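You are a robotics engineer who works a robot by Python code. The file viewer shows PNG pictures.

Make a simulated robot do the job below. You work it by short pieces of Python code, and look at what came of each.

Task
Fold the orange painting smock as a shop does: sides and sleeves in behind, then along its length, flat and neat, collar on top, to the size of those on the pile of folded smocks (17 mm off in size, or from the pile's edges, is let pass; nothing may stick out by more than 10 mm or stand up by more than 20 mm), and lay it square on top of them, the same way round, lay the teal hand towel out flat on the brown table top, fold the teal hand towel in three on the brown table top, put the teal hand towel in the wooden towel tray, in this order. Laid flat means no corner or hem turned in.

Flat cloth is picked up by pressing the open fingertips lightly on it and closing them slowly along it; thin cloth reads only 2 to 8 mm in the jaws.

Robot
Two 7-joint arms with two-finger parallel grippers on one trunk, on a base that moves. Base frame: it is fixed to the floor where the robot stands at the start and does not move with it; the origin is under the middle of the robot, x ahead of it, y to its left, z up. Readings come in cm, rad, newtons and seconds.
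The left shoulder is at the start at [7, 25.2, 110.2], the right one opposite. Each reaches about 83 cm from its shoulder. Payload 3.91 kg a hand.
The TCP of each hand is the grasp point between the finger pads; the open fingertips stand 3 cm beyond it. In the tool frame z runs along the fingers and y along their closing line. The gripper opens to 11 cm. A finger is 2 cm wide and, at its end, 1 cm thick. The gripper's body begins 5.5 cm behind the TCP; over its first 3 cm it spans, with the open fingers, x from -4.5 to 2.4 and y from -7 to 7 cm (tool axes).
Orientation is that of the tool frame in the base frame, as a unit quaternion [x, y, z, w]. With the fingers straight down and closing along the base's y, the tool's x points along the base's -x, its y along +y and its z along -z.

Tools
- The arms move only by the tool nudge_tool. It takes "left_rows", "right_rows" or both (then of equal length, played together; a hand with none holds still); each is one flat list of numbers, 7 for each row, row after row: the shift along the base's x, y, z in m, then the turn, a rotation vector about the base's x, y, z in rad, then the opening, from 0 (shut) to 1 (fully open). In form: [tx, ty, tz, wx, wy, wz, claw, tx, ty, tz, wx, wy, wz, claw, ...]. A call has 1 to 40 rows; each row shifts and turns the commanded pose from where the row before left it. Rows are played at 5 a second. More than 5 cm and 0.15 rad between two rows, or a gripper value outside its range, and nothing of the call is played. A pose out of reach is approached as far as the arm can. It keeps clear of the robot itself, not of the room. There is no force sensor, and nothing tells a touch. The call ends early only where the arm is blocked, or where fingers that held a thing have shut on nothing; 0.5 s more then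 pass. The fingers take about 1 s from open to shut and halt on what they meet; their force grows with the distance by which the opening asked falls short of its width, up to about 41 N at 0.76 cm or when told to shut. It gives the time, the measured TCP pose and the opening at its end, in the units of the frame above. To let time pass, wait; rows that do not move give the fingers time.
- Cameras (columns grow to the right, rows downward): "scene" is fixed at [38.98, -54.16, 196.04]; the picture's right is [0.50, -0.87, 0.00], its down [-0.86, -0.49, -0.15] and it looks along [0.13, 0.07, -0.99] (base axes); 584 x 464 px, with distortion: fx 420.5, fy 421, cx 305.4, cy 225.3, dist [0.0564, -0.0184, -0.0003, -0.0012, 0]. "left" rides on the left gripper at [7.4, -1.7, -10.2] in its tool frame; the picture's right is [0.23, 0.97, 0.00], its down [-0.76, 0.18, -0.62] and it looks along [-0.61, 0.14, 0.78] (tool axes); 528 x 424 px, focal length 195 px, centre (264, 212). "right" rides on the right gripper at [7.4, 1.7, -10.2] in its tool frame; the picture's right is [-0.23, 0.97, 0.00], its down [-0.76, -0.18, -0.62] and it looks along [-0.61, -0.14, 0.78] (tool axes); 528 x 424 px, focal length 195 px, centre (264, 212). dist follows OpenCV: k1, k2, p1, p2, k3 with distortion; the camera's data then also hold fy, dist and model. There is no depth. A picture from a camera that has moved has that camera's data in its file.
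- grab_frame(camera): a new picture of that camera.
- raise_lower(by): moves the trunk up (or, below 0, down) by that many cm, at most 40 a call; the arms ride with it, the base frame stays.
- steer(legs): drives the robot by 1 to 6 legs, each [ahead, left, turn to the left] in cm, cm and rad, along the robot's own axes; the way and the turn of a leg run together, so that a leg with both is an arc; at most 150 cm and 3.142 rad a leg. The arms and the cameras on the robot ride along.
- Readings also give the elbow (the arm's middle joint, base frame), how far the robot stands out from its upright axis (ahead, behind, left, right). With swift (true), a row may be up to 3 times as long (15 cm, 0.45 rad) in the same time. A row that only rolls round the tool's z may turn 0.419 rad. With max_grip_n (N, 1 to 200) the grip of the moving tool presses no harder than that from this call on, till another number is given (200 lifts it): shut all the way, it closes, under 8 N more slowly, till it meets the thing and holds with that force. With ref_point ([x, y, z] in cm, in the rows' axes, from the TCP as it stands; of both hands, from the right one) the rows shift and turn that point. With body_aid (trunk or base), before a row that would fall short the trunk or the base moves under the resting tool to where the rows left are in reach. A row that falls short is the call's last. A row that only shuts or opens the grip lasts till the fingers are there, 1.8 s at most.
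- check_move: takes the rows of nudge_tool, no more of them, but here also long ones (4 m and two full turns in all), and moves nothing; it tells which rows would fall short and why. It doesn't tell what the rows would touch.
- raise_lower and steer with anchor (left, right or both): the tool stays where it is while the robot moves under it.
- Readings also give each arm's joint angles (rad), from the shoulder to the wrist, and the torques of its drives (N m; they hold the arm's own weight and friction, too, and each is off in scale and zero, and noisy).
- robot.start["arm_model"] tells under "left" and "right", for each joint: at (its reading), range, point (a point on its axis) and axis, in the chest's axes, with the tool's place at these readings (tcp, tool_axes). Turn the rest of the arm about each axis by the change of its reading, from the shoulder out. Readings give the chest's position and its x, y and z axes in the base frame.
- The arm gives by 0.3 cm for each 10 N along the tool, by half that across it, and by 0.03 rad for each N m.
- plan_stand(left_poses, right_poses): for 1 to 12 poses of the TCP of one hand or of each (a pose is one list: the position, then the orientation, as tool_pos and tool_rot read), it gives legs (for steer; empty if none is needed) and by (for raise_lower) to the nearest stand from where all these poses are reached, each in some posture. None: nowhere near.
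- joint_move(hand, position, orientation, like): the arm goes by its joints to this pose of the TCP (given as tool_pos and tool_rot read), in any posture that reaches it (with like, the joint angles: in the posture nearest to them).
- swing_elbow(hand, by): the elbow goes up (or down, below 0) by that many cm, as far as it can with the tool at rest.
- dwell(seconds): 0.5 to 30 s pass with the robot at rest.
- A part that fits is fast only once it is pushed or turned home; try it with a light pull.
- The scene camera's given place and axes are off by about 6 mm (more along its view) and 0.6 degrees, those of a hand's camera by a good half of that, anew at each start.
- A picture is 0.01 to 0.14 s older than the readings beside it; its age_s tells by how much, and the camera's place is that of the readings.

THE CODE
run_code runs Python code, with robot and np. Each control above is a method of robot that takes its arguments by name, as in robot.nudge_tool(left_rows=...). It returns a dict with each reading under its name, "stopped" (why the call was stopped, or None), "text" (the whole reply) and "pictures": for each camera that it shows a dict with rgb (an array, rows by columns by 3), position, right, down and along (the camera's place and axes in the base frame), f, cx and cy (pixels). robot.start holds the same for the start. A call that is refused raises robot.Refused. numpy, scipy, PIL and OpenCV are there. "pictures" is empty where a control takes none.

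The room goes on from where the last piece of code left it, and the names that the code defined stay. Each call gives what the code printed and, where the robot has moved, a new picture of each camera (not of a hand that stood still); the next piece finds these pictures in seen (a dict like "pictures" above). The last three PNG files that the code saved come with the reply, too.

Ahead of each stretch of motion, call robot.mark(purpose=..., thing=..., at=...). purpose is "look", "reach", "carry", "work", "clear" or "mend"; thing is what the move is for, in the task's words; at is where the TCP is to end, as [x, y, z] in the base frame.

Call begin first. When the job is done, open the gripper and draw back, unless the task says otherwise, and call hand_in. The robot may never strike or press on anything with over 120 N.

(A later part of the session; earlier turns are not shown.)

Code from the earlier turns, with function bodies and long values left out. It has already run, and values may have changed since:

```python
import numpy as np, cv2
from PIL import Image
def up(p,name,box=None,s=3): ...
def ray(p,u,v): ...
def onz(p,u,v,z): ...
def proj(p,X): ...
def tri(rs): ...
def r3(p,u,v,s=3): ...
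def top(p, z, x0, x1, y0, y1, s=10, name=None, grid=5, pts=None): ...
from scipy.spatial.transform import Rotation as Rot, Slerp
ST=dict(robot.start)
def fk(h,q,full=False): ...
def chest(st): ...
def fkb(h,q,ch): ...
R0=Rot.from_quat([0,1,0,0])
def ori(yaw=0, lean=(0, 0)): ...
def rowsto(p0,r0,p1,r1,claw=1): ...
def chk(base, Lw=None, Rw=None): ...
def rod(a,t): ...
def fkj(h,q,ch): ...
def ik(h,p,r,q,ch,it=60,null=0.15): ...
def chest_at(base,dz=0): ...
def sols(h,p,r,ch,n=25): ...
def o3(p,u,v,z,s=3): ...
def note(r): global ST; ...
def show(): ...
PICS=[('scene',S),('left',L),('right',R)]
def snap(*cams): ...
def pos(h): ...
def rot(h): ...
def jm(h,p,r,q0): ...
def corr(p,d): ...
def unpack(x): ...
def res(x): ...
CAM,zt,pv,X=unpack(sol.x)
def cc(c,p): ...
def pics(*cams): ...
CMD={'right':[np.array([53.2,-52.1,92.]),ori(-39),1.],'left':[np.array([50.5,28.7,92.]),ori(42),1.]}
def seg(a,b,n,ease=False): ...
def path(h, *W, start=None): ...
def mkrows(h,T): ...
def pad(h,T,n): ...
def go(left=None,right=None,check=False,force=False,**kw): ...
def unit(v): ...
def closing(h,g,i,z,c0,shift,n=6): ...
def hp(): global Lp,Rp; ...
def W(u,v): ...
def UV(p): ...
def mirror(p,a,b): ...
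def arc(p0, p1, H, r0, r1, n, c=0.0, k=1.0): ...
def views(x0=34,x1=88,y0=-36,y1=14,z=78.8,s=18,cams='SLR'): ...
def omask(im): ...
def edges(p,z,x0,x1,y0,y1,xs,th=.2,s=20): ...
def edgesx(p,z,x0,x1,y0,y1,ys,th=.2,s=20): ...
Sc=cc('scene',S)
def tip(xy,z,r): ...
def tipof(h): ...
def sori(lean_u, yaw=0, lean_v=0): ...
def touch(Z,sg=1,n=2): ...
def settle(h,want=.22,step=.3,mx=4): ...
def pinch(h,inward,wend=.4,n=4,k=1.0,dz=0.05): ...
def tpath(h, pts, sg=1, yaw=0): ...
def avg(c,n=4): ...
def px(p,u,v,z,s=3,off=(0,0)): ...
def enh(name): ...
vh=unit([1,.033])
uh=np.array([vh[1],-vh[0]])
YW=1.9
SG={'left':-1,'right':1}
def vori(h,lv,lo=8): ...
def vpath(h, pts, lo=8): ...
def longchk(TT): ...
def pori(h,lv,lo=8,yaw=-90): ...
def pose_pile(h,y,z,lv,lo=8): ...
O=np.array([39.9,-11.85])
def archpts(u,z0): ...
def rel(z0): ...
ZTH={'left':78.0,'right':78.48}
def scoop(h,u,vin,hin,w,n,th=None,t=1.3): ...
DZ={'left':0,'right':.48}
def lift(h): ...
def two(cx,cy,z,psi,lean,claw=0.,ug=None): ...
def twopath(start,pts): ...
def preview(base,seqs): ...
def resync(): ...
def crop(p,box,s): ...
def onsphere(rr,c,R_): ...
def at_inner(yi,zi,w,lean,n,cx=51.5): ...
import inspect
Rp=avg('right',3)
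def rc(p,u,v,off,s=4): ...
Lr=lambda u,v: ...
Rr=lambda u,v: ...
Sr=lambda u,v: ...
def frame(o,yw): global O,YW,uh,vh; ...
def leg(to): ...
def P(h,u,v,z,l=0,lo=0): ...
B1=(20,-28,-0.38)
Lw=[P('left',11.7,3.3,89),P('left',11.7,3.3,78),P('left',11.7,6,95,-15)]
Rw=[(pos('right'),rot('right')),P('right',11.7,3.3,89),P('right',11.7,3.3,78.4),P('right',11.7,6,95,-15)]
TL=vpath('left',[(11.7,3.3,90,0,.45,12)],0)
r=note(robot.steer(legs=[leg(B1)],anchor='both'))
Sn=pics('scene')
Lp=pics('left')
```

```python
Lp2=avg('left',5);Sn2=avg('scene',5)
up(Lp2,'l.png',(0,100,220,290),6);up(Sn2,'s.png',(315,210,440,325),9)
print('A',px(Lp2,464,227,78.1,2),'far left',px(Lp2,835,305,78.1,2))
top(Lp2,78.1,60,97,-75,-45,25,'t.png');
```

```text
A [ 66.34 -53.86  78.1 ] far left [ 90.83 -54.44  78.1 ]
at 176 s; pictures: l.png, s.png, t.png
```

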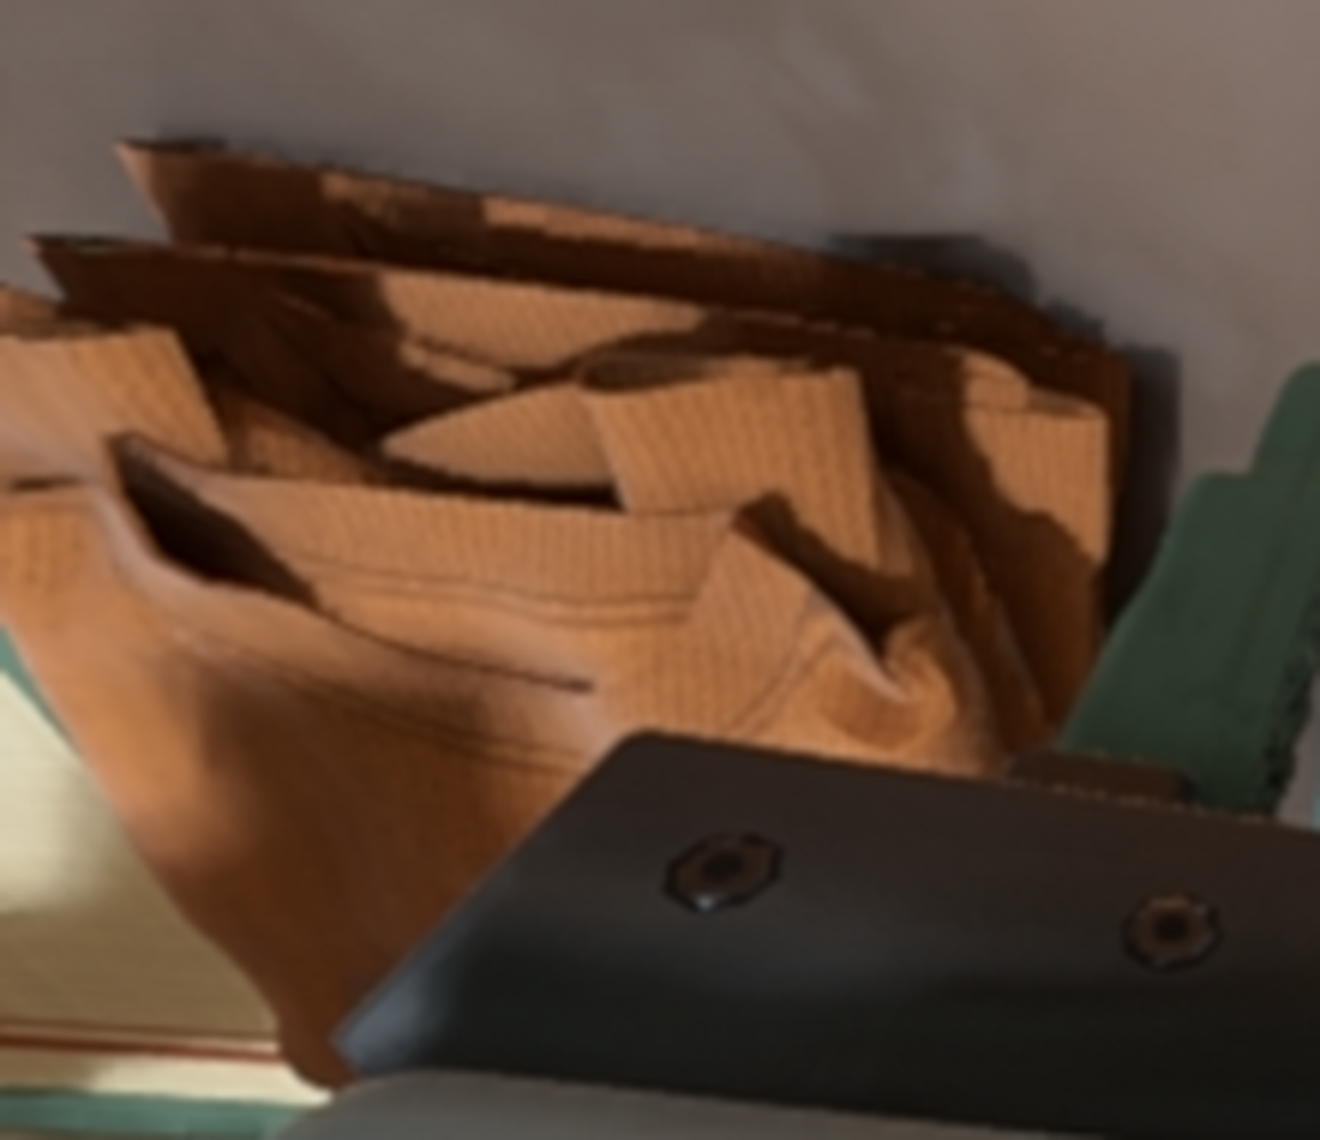

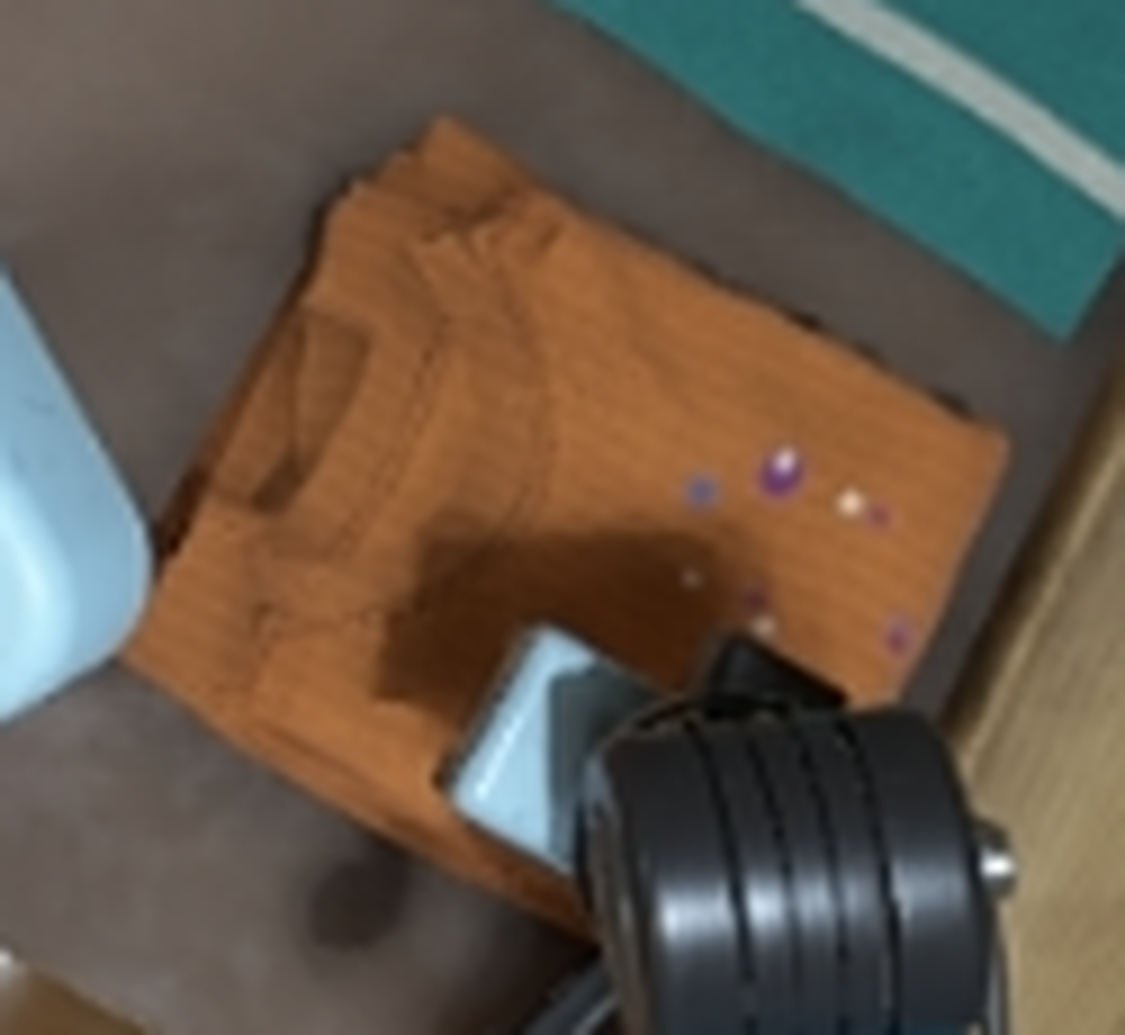

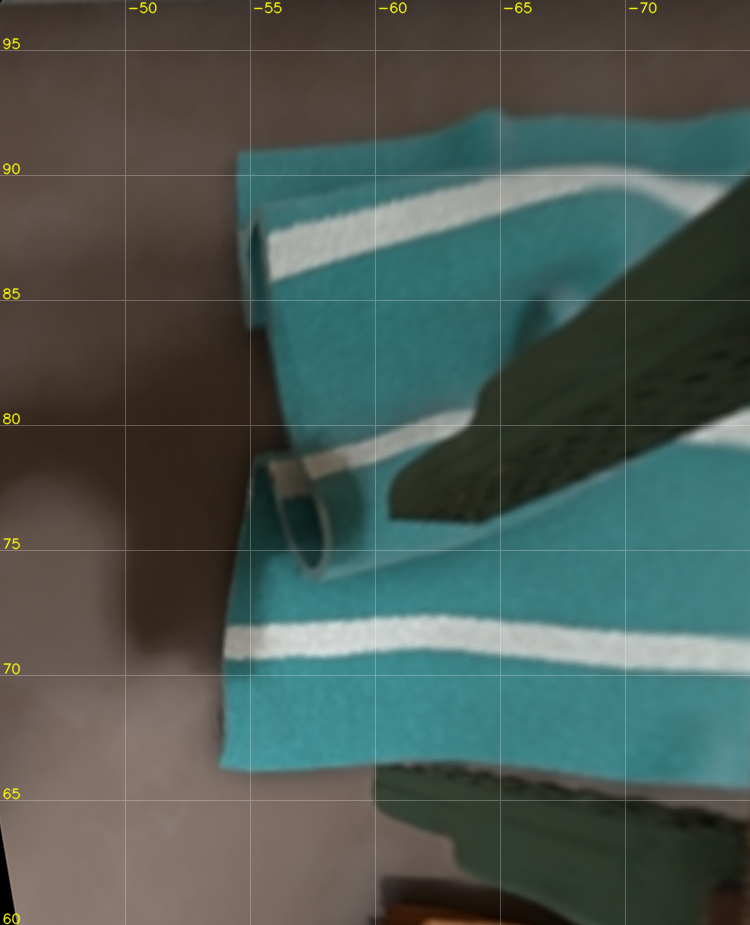

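```python
def side(ims,name):
    H=max(i.shape[0] for i in ims);Image.fromarray(np.hstack([np.pad(i,((0,H-i.shape[0]),(0,6),(0,0))) for i in ims])).save(name)
def tp(p,z,*b,s=35):
    top(p,z,*b,s,'_t.png',grid=2);return np.array(Image.open('_t.png'))
b=(40,63,-67,-55)
side([tp(Sc,83,*b),tp(Sn2,83,*b),tp(Lp2,83,*b)],'a.png');enh('a.png')
side([tp(Lp,83,*b) if False else tp(Lp2,84,*b),tp(Rp,84,*b),tp(Sn2,84,*b)],'b.png');enh('b.png')
up(Lp2,'l.png',(0,110,200,240),7);enh('l.png')
```

```text
at 176 s; pictures: _t.png, b.png, l.png
```

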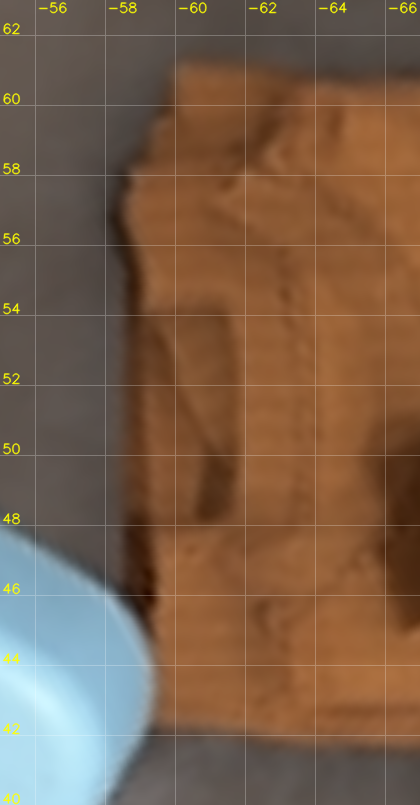

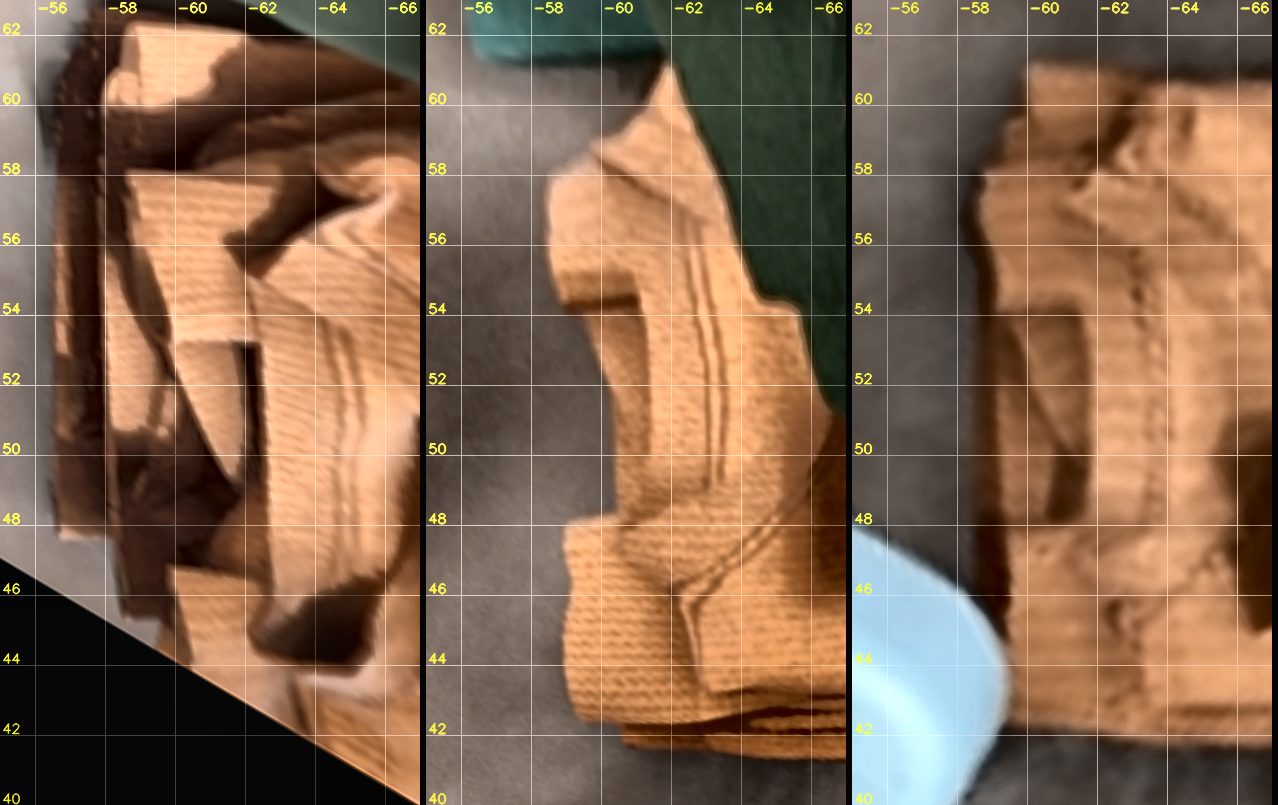

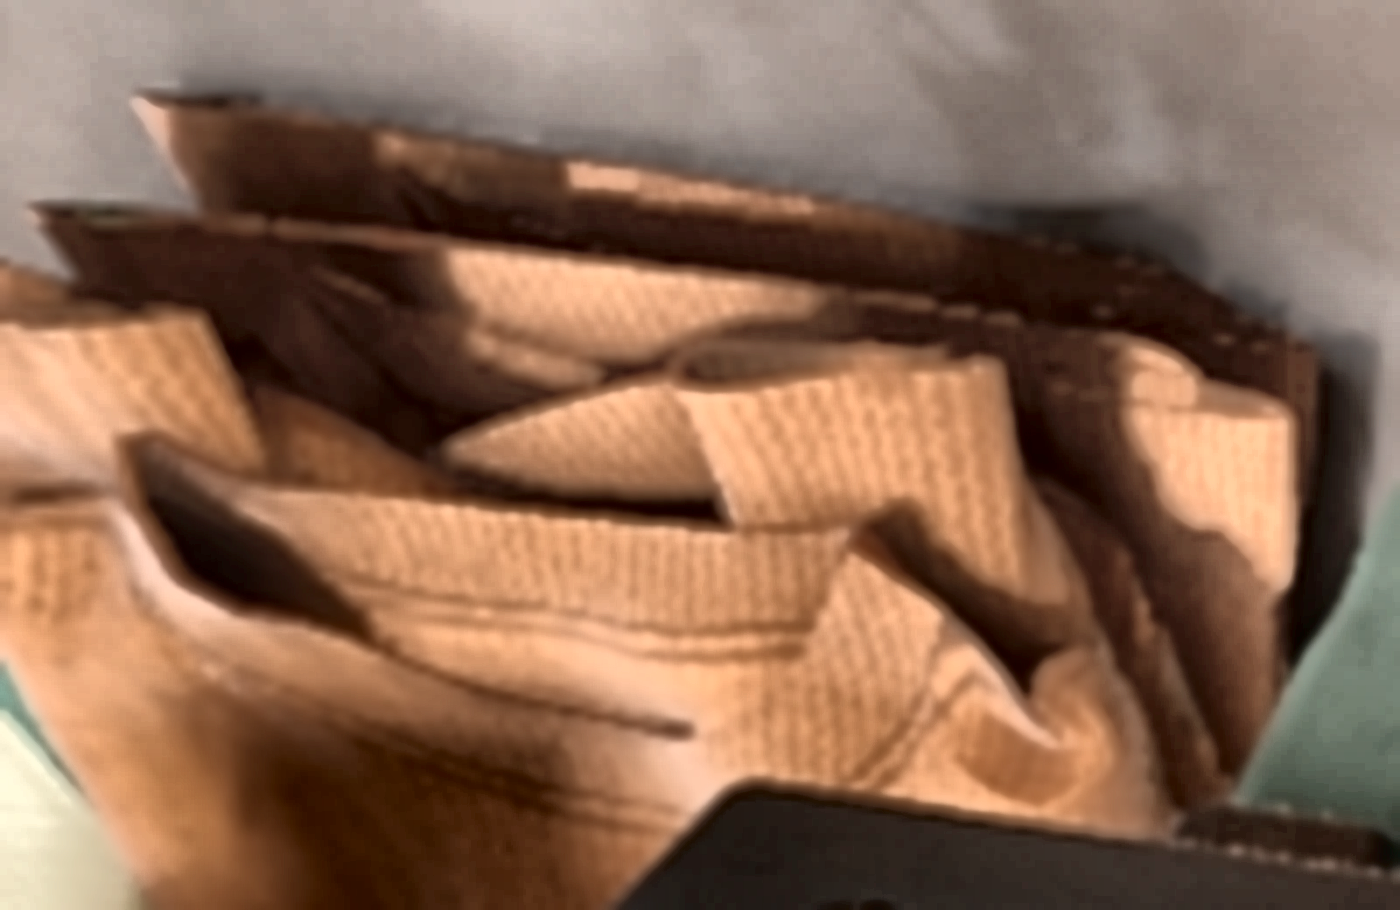

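```python
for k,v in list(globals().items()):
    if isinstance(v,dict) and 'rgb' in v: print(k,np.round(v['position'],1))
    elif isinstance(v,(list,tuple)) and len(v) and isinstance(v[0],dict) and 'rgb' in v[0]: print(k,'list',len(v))
import os,glob,time
print([(f,int(time.time()-os.path.getmtime(f))) for f in glob.glob('*.png')])
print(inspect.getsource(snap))
```

```text
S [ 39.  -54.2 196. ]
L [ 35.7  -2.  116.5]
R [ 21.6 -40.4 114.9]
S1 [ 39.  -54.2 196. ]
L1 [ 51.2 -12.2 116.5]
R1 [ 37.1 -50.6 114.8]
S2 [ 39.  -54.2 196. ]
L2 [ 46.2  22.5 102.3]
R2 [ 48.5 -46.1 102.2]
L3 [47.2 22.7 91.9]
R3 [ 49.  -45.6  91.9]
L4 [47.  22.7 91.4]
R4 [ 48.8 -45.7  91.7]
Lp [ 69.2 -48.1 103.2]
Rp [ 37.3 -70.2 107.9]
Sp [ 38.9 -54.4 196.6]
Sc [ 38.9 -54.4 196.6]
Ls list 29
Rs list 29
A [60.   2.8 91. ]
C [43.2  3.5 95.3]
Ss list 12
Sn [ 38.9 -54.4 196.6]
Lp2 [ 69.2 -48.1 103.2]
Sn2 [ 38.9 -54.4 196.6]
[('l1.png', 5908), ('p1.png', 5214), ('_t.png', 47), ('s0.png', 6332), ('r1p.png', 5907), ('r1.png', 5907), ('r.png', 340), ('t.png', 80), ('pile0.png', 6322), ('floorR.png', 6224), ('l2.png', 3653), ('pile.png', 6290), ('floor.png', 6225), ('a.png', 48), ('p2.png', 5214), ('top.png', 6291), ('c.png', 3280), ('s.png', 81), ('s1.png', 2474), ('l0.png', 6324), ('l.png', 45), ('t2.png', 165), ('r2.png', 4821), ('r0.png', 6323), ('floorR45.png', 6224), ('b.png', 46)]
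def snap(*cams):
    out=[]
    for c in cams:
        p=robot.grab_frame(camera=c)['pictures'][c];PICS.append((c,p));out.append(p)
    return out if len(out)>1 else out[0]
at 176 s; pictures: none, as the robot has not moved
```

```python
print(len(PICS))
for i in range(len(PICS)-48,len(PICS)): print(i,PICS[i][0],np.round(PICS[i][1]['position'],1))
```

```text
82
34 left [ 36.1 -16.8  95.3]
35 right [ 64.2 -14.1  96.9]
36 scene [ 39.  -54.2 196. ]
37 left [35.6 -9.4 91.1]
38 right [64.1 -4.5 91. ]
39 scene [ 39.  -54.2 196. ]
40 left [35.9 -9.8 91.4]
41 right [ 57.1 -18.6 102.3]
42 left [ 44.4  -4.7 103.3]
43 right [ 57.  -18.6 102.2]
44 left [60.5  3.8 94. ]
45 right [37.6  5.  92.7]
46 left [60.6  2.8 91.6]
47 right [37.5  3.8 91.7]
48 left [ 61.7 -17.1  90.8]
49 right [ 38.1 -15.4  91.9]
50 left [ 62.3  -4.2 102.3]
51 right [ 43.  -16.9 103.4]
52 left [77.6  4.8 93.3]
53 right [ 78.8 -25.8  93.2]
54 left [77.6  4.7 90.8]
55 right [ 78.9 -25.8  91.5]
56 left [75.4  4.7 91. ]
57 right [ 76.6 -25.8  91.6]
58 left [ 57.    4.2 105. ]
59 right [ 58.1 -26.4 105.5]
60 left [43.1  3.7 95.3]
61 right [ 44.2 -26.9  95.7]
62 left [ 54.7   4.2 101.8]
63 right [ 55.8 -26.8 102.2]
64 left [58.5  3.  92.4]
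65 right [ 59.6 -25.3  92.9]
66 left [58.4  3.  91.6]
67 right [ 59.4 -25.3  92. ]
68 left [59.8  3.  91.1]
69 right [ 60.8 -25.2  91.3]
70 left [ 56.8   2.9 112.6]
71 right [ 57.8 -25.4 113. ]
72 left [ 64.8 -11.1 117.1]
73 right [ 51.5 -36.1 117.5]
74 left [ 57.6 -63.6 117.1]
75 right [ 29.2 -65.1 117.4]
76 left [ 65.4 -74.3 100.5]
77 right [ 37.  -74.2 100.9]
78 left [ 65.4 -77.   97.2]
79 right [ 37.  -77.   97.7]
80 scene [ 39.  -54.2 196. ]
81 left [ 69.1 -47.8 103.2]
at 176 s; pictures: none, as the robot has not moved
```

```python
def sheet(idx,name,box=(90,40,440,290),s=2):
    ims=[np.array(Image.fromarray(PICS[i][1]['rgb']).crop(box).resize(((box[2]-box[0])*s,(box[3]-box[1])*s),Image.LANCZOS)) for i in idx]
    rows=[np.hstack(ims[i:i+2]) for i in range(0,len(ims),2)]
    Image.fromarray(np.vstack(rows)).save(name);enh(name)
sheet([58,59,60,61],'a.png');sheet([62,63,70,71],'b.png');sheet([74,75,76,77],'c.png')
```

```text
at 176 s; pictures: a.png, b.png, c.png
```

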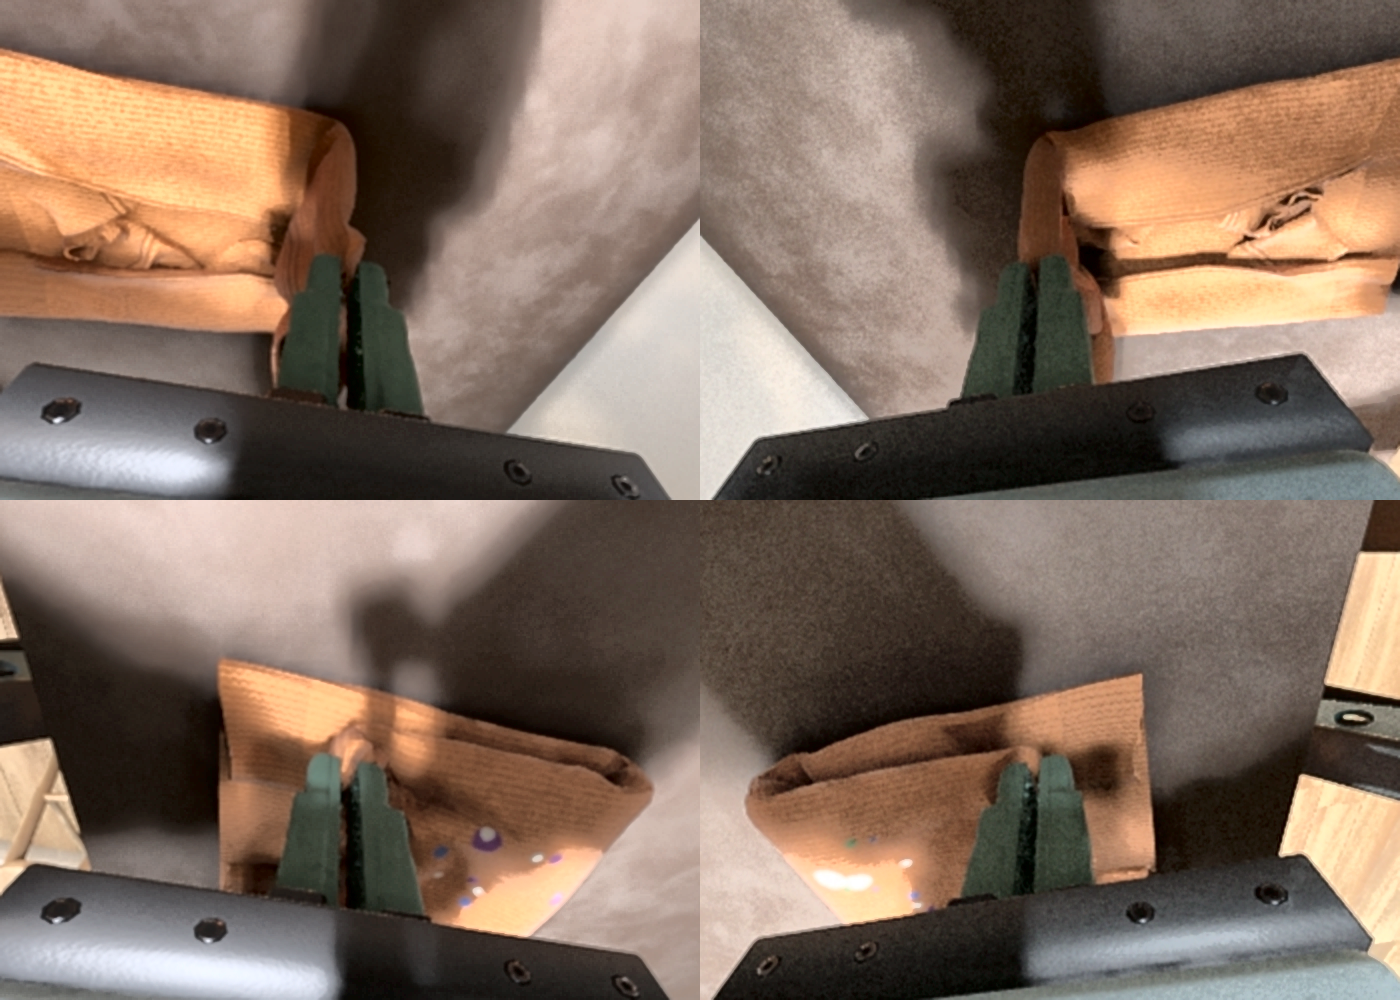

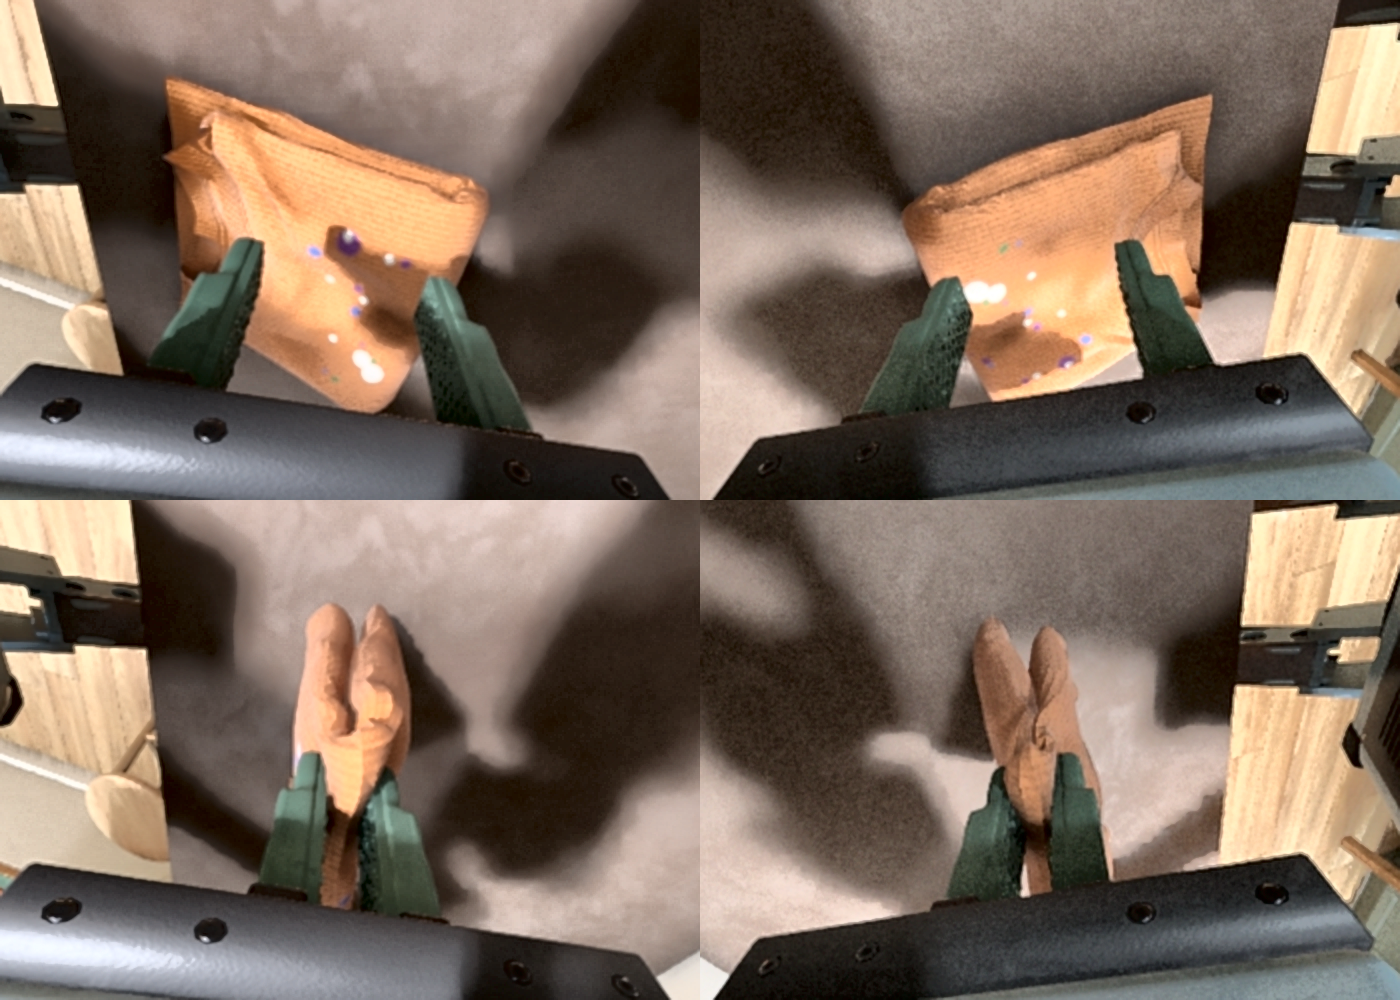

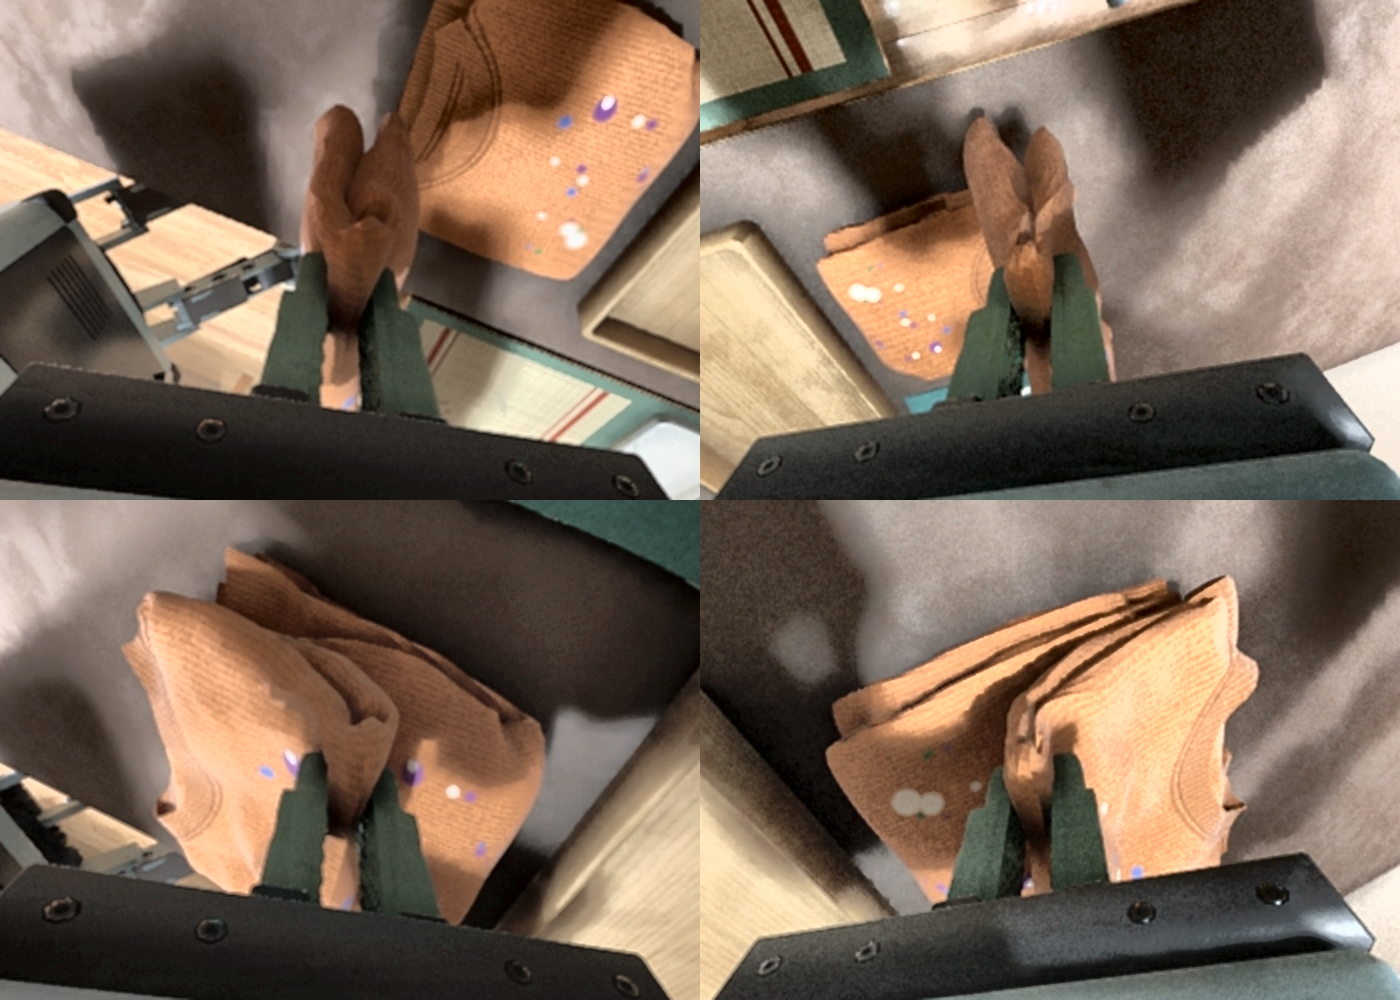

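```python
L2r=lambda u,v: rc(Lp2,u,v,(0,110),7);S2r=lambda u,v: rc(Sn2,u,v,(315,210),9)
print('outer corner',tri([L2r(1000,360),S2r(355,186)]))
print('inner corner',tri([L2r(678,388),S2r(305,303)]),tri([L2r(678,388),Rr(990,635)]))
print('apex',tri([L2r(442,452),S2r(300,445)]))
print('r flap inner',tri([L2r(208,312),Rr(1020,408)]),tri([L2r(208,312),S2r(210,497)]))
print('l collar tip',tri([L2r(852,548),S2r(420,238)]),tri([L2r(852,548),Rr(940,762)]))
print('r collar tip',tri([L2r(120,440),Rr(955,405)]))
print('pile2 corner',tri([L2r(1290,418),S2r(445,115)]))
print('l shoulder',tri([L2r(1080,665),S2r(530,195)]))
Rp2=pics('right');up(Rp2,'r.png',(170,40,420,250),5)
def lori(lean,yaw=0): return Rot.from_euler('z',yaw,degrees=True)*ori(180,(0,lean))
print(lori(65).as_matrix())
for yaw in(0,15,25):
    r=lori(65,yaw);q=ST['left_joint angles']
    for s in np.linspace(.1,1,10):
        rr=Slerp([0,1],Rot.concatenate([rot('left'),r]))(s);p=tip(np.array([70.4,-55.2])*(1-s)+s*np.array([56.8,-56]),90-5.5*s,rr)
        q,e,m,pts=ik('left',p,rr,q,chest(ST),null=.05)
    print(yaw,q,e,m,pts)
```

```text
outer corner (array([ 58.01, -58.8 ,  83.75]), [0.05, 0.05])
inner corner (array([ 54.06, -59.23,  85.03]), [0.06, 0.06]) (array([ 53.79, -59.31,  84.77]), [0.15, 0.15])
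apex (array([ 50.27, -61.02,  85.  ]), [0.04, 0.04])
r flap inner (array([ 47.72, -59.32,  84.72]), [0.05, 0.05]) (array([ 47.66, -59.46,  84.63]), [0.05, 0.05])
l collar tip (array([ 56.99, -60.89,  86.45]), [0.29, 0.29]) (array([ 56.65, -60.75,  86.22]), [0.05, 0.05])
r collar tip (array([ 46.77, -61.07,  85.78]), [0.12, 0.12])
pile2 corner (array([ 61.58, -60.19,  81.79]), [0.11, 0.11])
l shoulder (array([ 59.65, -63.06,  85.93]), [0.44, 0.44])
[[ 1.   -0.   -0.  ]
 [-0.   -0.42 -0.91]
 [ 0.    0.91 -0.42]]
0 [ 1.7   0.45 -1.69  2.02  0.3  -0.52 -0.63] 3.3306757341383737e-14 0.4978868519322104 [[ 33.03 -13.98 110.4 ]
 [ 35.59  -7.46 110.4 ]
 [ 44.92  -6.51 106.98]
 [ 66.68  -7.15  98.17]
 [ 65.24 -17.08  95.89]
 [ 56.79 -36.06  93.79]
 [ 56.8  -41.04  91.47]]
15 [ 1.69  0.36 -1.75  2.09  0.02 -0.89 -0.27] 4.608441940662432e-14 0.42042342381738207 [[ 33.03 -13.98 110.4 ]
 [ 35.59  -7.46 110.4 ]
 [ 44.91  -7.34 106.83]
 [ 66.35  -9.88  97.59]
 [ 63.19 -19.43  95.44]
 [ 51.63 -36.74  93.79]
 [ 52.92 -41.55  91.47]]
25 [ 1.72  0.27 -1.81  2.1  -0.04 -1.14 -0.1 ] 2.5574129289284464e-14 0.40858518758910556 [[ 33.03 -13.98 110.4 ]
 [ 35.59  -7.46 110.4 ]
 [ 44.92  -8.3  106.96]
 [ 66.1  -13.02  97.98]
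 [ 61.86 -22.11  95.71]
 [ 48.37 -37.93  93.79]
 [ 50.47 -42.44  91.47]]
at 176 s; pictures: r.png
```

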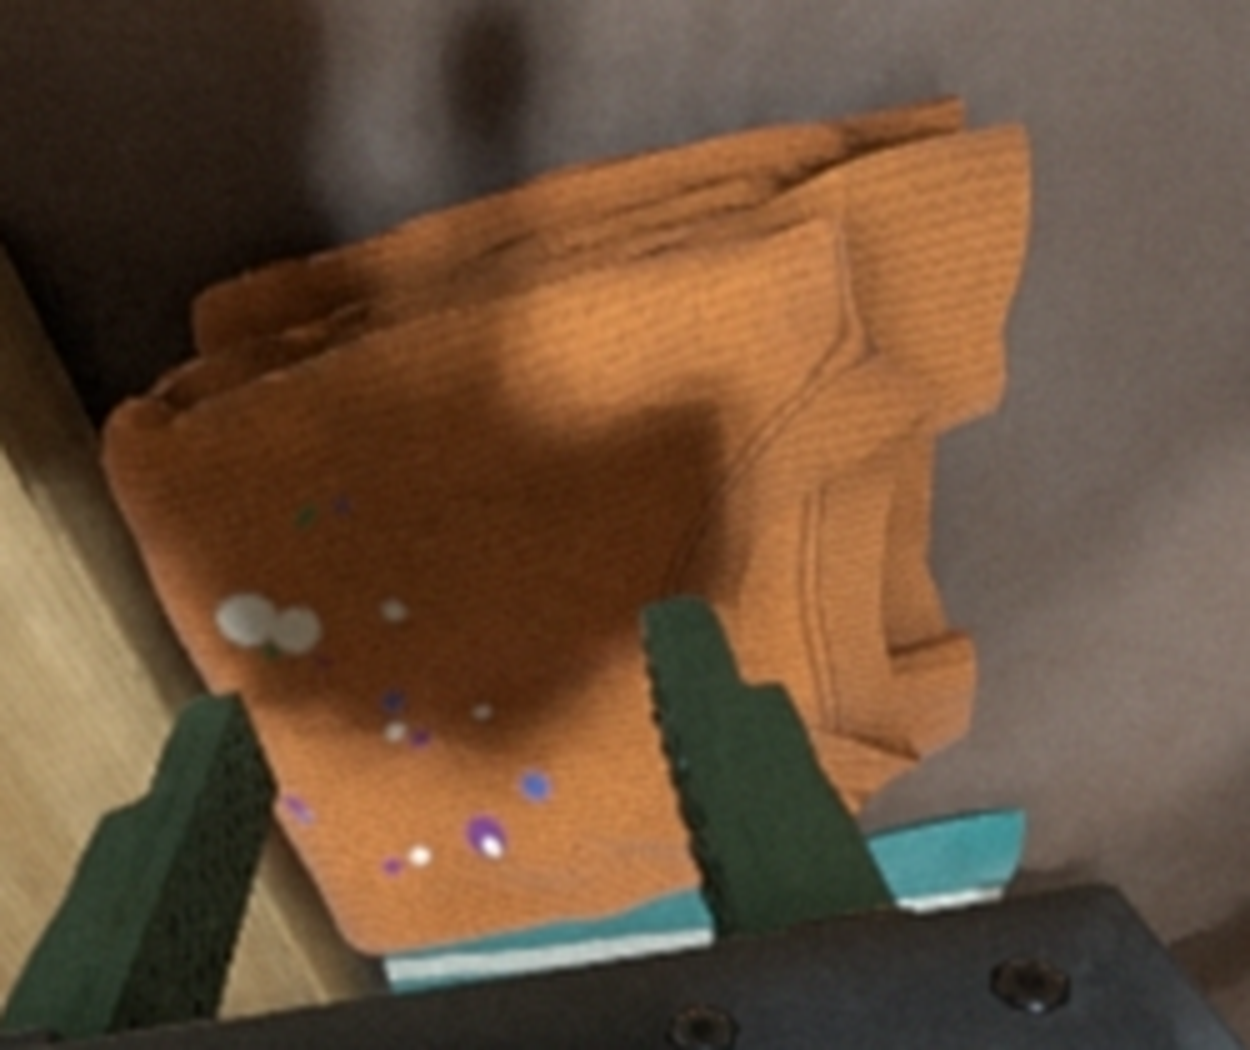

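```python
def tpth(h,pts):
    # pts: (x,y,z of the fingertips, rot, claw, rows)
    out=[];a=CMD[h]
    for x,y,z,r,c,n in pts:
        r=a[1] if r is None else r;c=a[2] if c is None else c
        b=[tip((x,y),z,r),r,c];ta=a[0]+3*a[1].apply([0,0,1])
        out+=[[p-3*q.apply([0,0,1]),q,cl] for p,q,cl in seg([ta,a[1],a[2]],[np.array([x,y,z]),r,c],n)];a=b
    return out
r1=lori(65);rm=Slerp([0,1],Rot.concatenate([CMD['left'][1],r1]))(.6)
TL=tpth('left',[(62,-54.3,87,rm,.33,9),(56.9,-56.6,84.0,r1,.25,6)])
TR=tpth('right',[(45.2,-68.2,88.2,ori(0,(0,0)),.56,8)])
robot.mark(purpose='mend',thing='orange painting smock',at=[float(x) for x in TL[-1][0]])
go(left=TL,right=TR);show()
Lp,Rp=avg('left',3),avg('right',3);up(Lp,'l.png',(130,60,430,290),4);enh('l.png');up(Rp,'r.png',(170,40,500,290),4)
```

```text
left cmd [ 56.9  -53.88  85.27] err [-0.03 -0.05  0.06] rot 0.003 w 2.88 tq [19.68, 0.32, 6.0, 3.87, -0.49, -0.09, 0.02]
right cmd [ 45.2 -68.2  91.2] err [-0.02 -0.04  0.03] rot 0.003 w 6.22 tq [11.78, -0.64, 6.75, -0.24, -0.02, -0.01, 0.03]
left [56.87, -53.93, 85.33] [0.844, -0.001, -0.001, 0.537] w 2.88 q [1.95, 0.36, -1.981, 1.983, -0.049, -0.473, -0.066] tq [19.68, 0.32, 6.0, 3.87, -0.49, -0.09, 0.02]
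right [45.18, -68.24, 91.23] [-0.001, 1.0, -0.001, 0.0] w 6.22 q [2.117, 1.168, -1.618, 2.316, 1.567, -1.55, 0.773] tq [11.78, -0.64, 6.75, -0.24, -0.02, -0.01, 0.03]
t 179.5 base [19.77, -27.94, -0.372] chest [24.72, -30.3, 111.5]
at 179 s; pictures: scene, right, left, l.png, r.png
```

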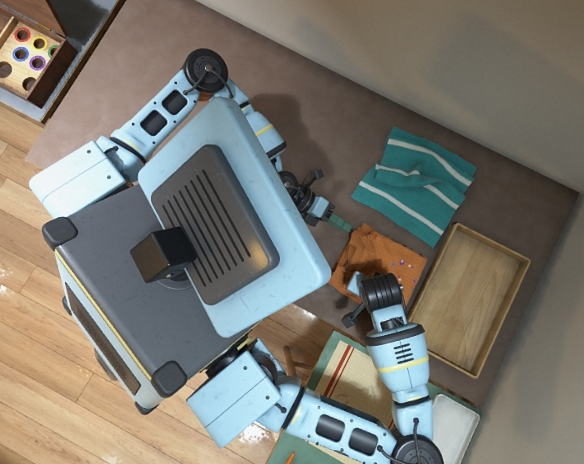

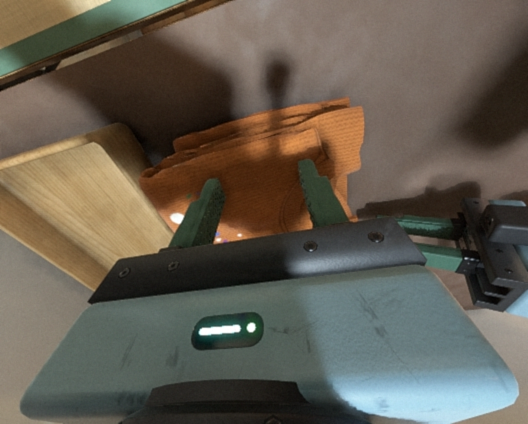

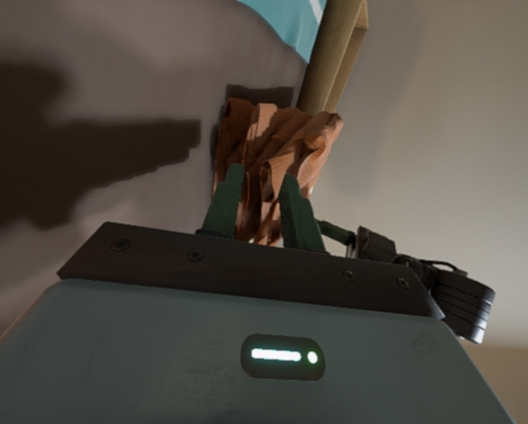

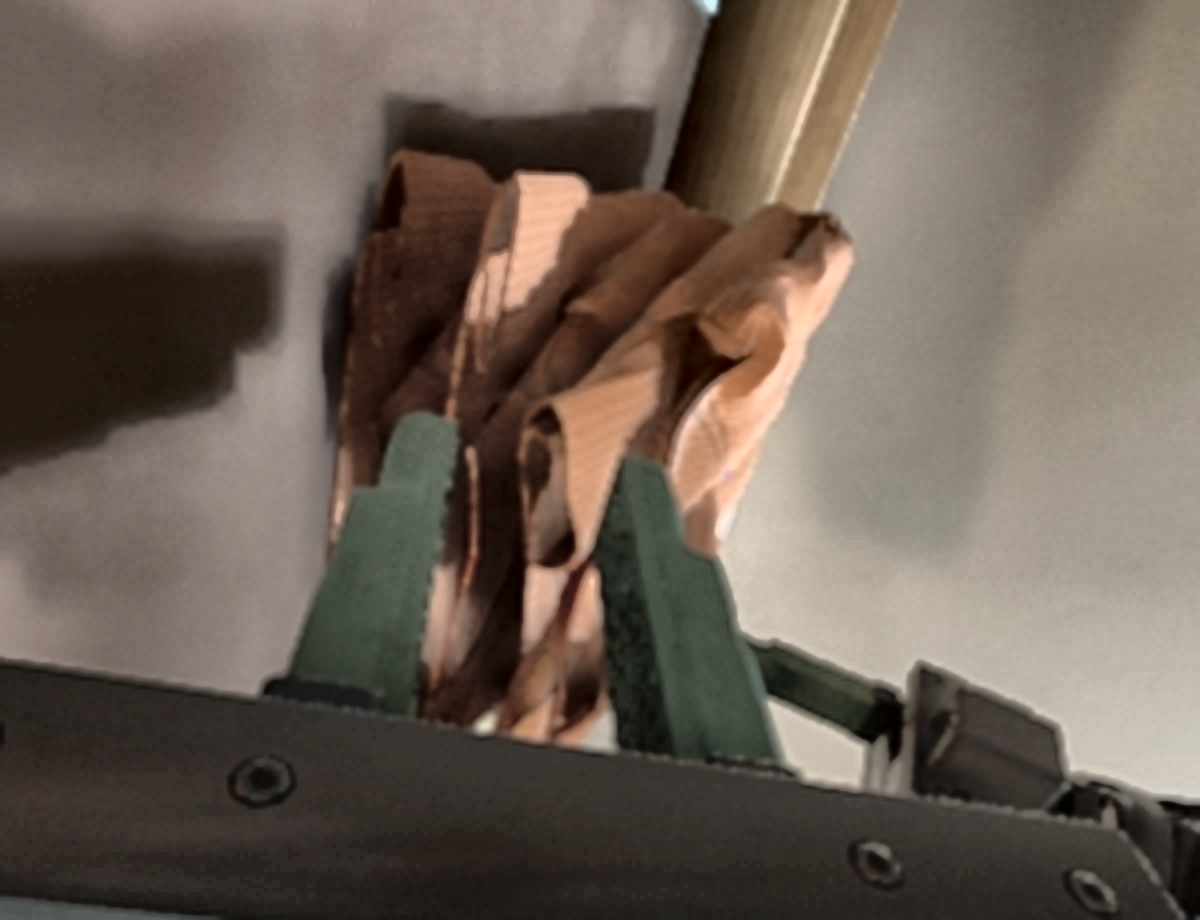

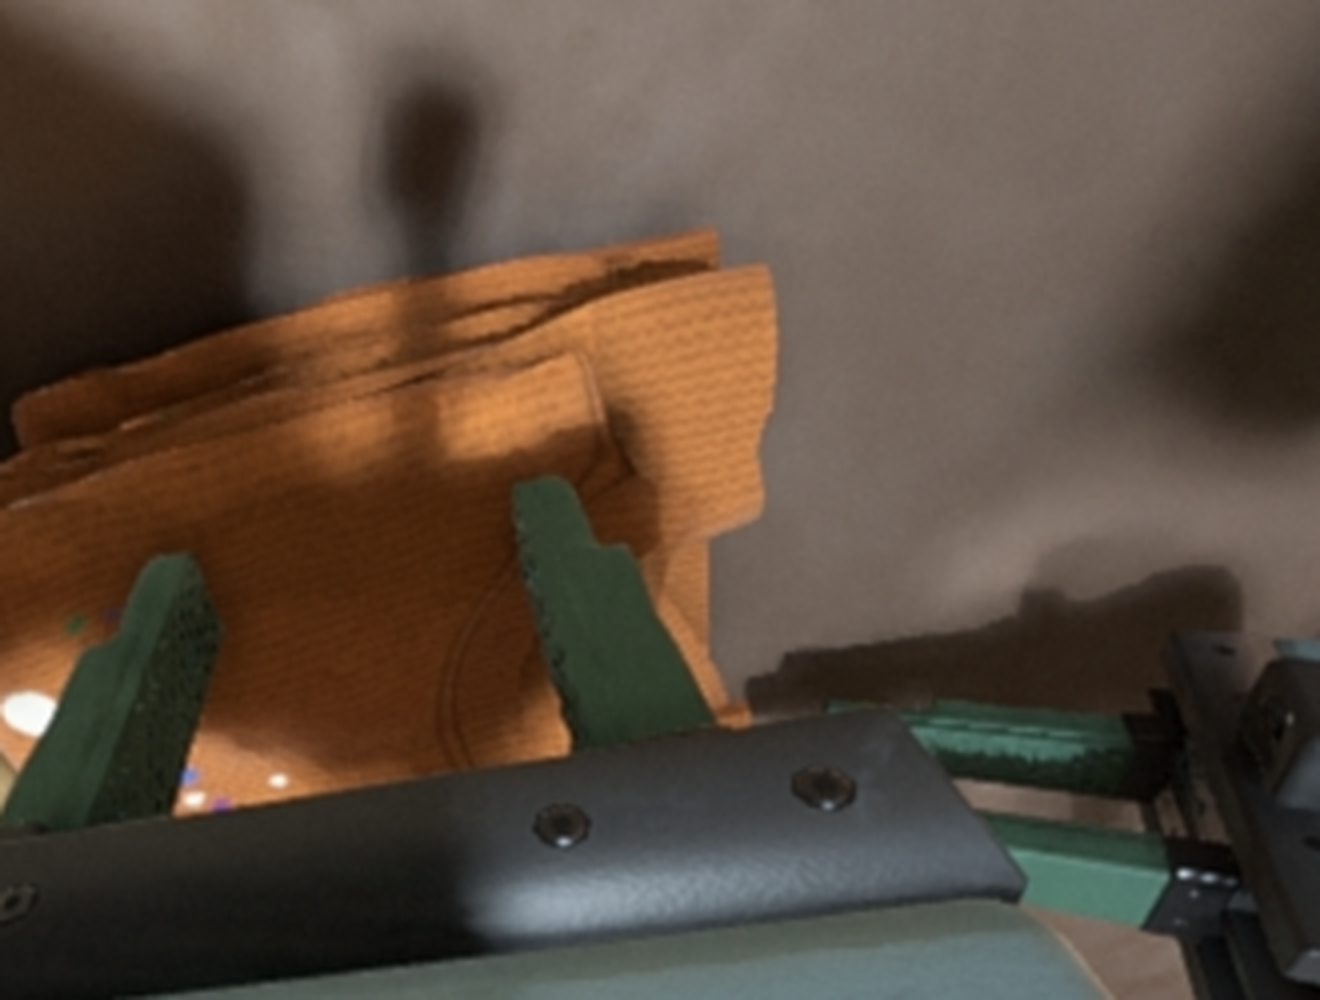

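```python
def front(p,y,x0,x1,z0,z1,s=50,name='t.png',pts=None):
    xs=x1-(np.arange(int((x1-x0)*s))+.5)/s;zs=z1-(np.arange(int((z1-z0)*s))+.5)/s
    XX,ZZ=np.meshgrid(xs,zs);uv=proj(p,np.stack([XX.ravel(),np.full(XX.size,y),ZZ.ravel()],1)).astype(np.float32)
    im=cv2.remap(p['rgb'],uv[:,0].reshape(XX.shape),uv[:,1].reshape(XX.shape),cv2.INTER_CUBIC)
    im=(255*(im/255.)**.6).astype(np.uint8);ov=im.copy()
    for x in range(int(np.ceil(x0)),int(x1)+1): cv2.line(ov,(int((x1-x)*s),0),(int((x1-x)*s),im.shape[0]),(255,255,255),1)
    for z in range(int(np.ceil(z0)),int(z1)+1): cv2.line(ov,(0,int((z1-z)*s)),(im.shape[1],int((z1-z)*s)),(255,255,255),1)
    im=cv2.addWeighted(ov,.2,im,.8,0)
    for x in range(int(np.ceil(x0)),int(x1)+1): cv2.putText(im,str(x),(int((x1-x)*s)+2,12),0,.45,(255,255,0),1,cv2.LINE_AA)
    for z in range(int(np.ceil(z0)),int(z1)+1): cv2.putText(im,str(z),(2,int((z1-z)*s)-2),0,.45,(255,255,0),1,cv2.LINE_AA)
    Image.fromarray(im).save(name)
Lp3=avg('left',8);print(Lp3['position'])
front(Lp3,-59.2,40,65,76,90)
up(Lp3,'l.png',(205,90,355,255),7)
L3r=lambda u,v: rc(Lp3,u,v,(130,60),4)
print('outer',tri([L3r(545,402),L2r(1000,360),S2r(355,186)]))
print('inner',tri([L3r(560,567),L2r(672,375),S2r(305,303)]))
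print('pile2',tri([L3r(515,175),L2r(1290,418)]))
print('pile1',tri([L3r(400,152),L2r(1315,350)]))
```

```text
[ 64.06 -44.13  88.29]
outer (array([ 57.78, -58.79,  83.43]), [0.4, 0.14, 0.31])
inner (array([ 53.84, -59.12,  84.69]), [0.33, 0.14, 0.24])
pile2 (array([ 60.97, -60.74,  80.69]), [0.15, 0.15])
pile1 (array([ 60.6 , -60.72,  77.93]), [0.12, 0.12])
at 179 s; pictures: t.png, l.png
```

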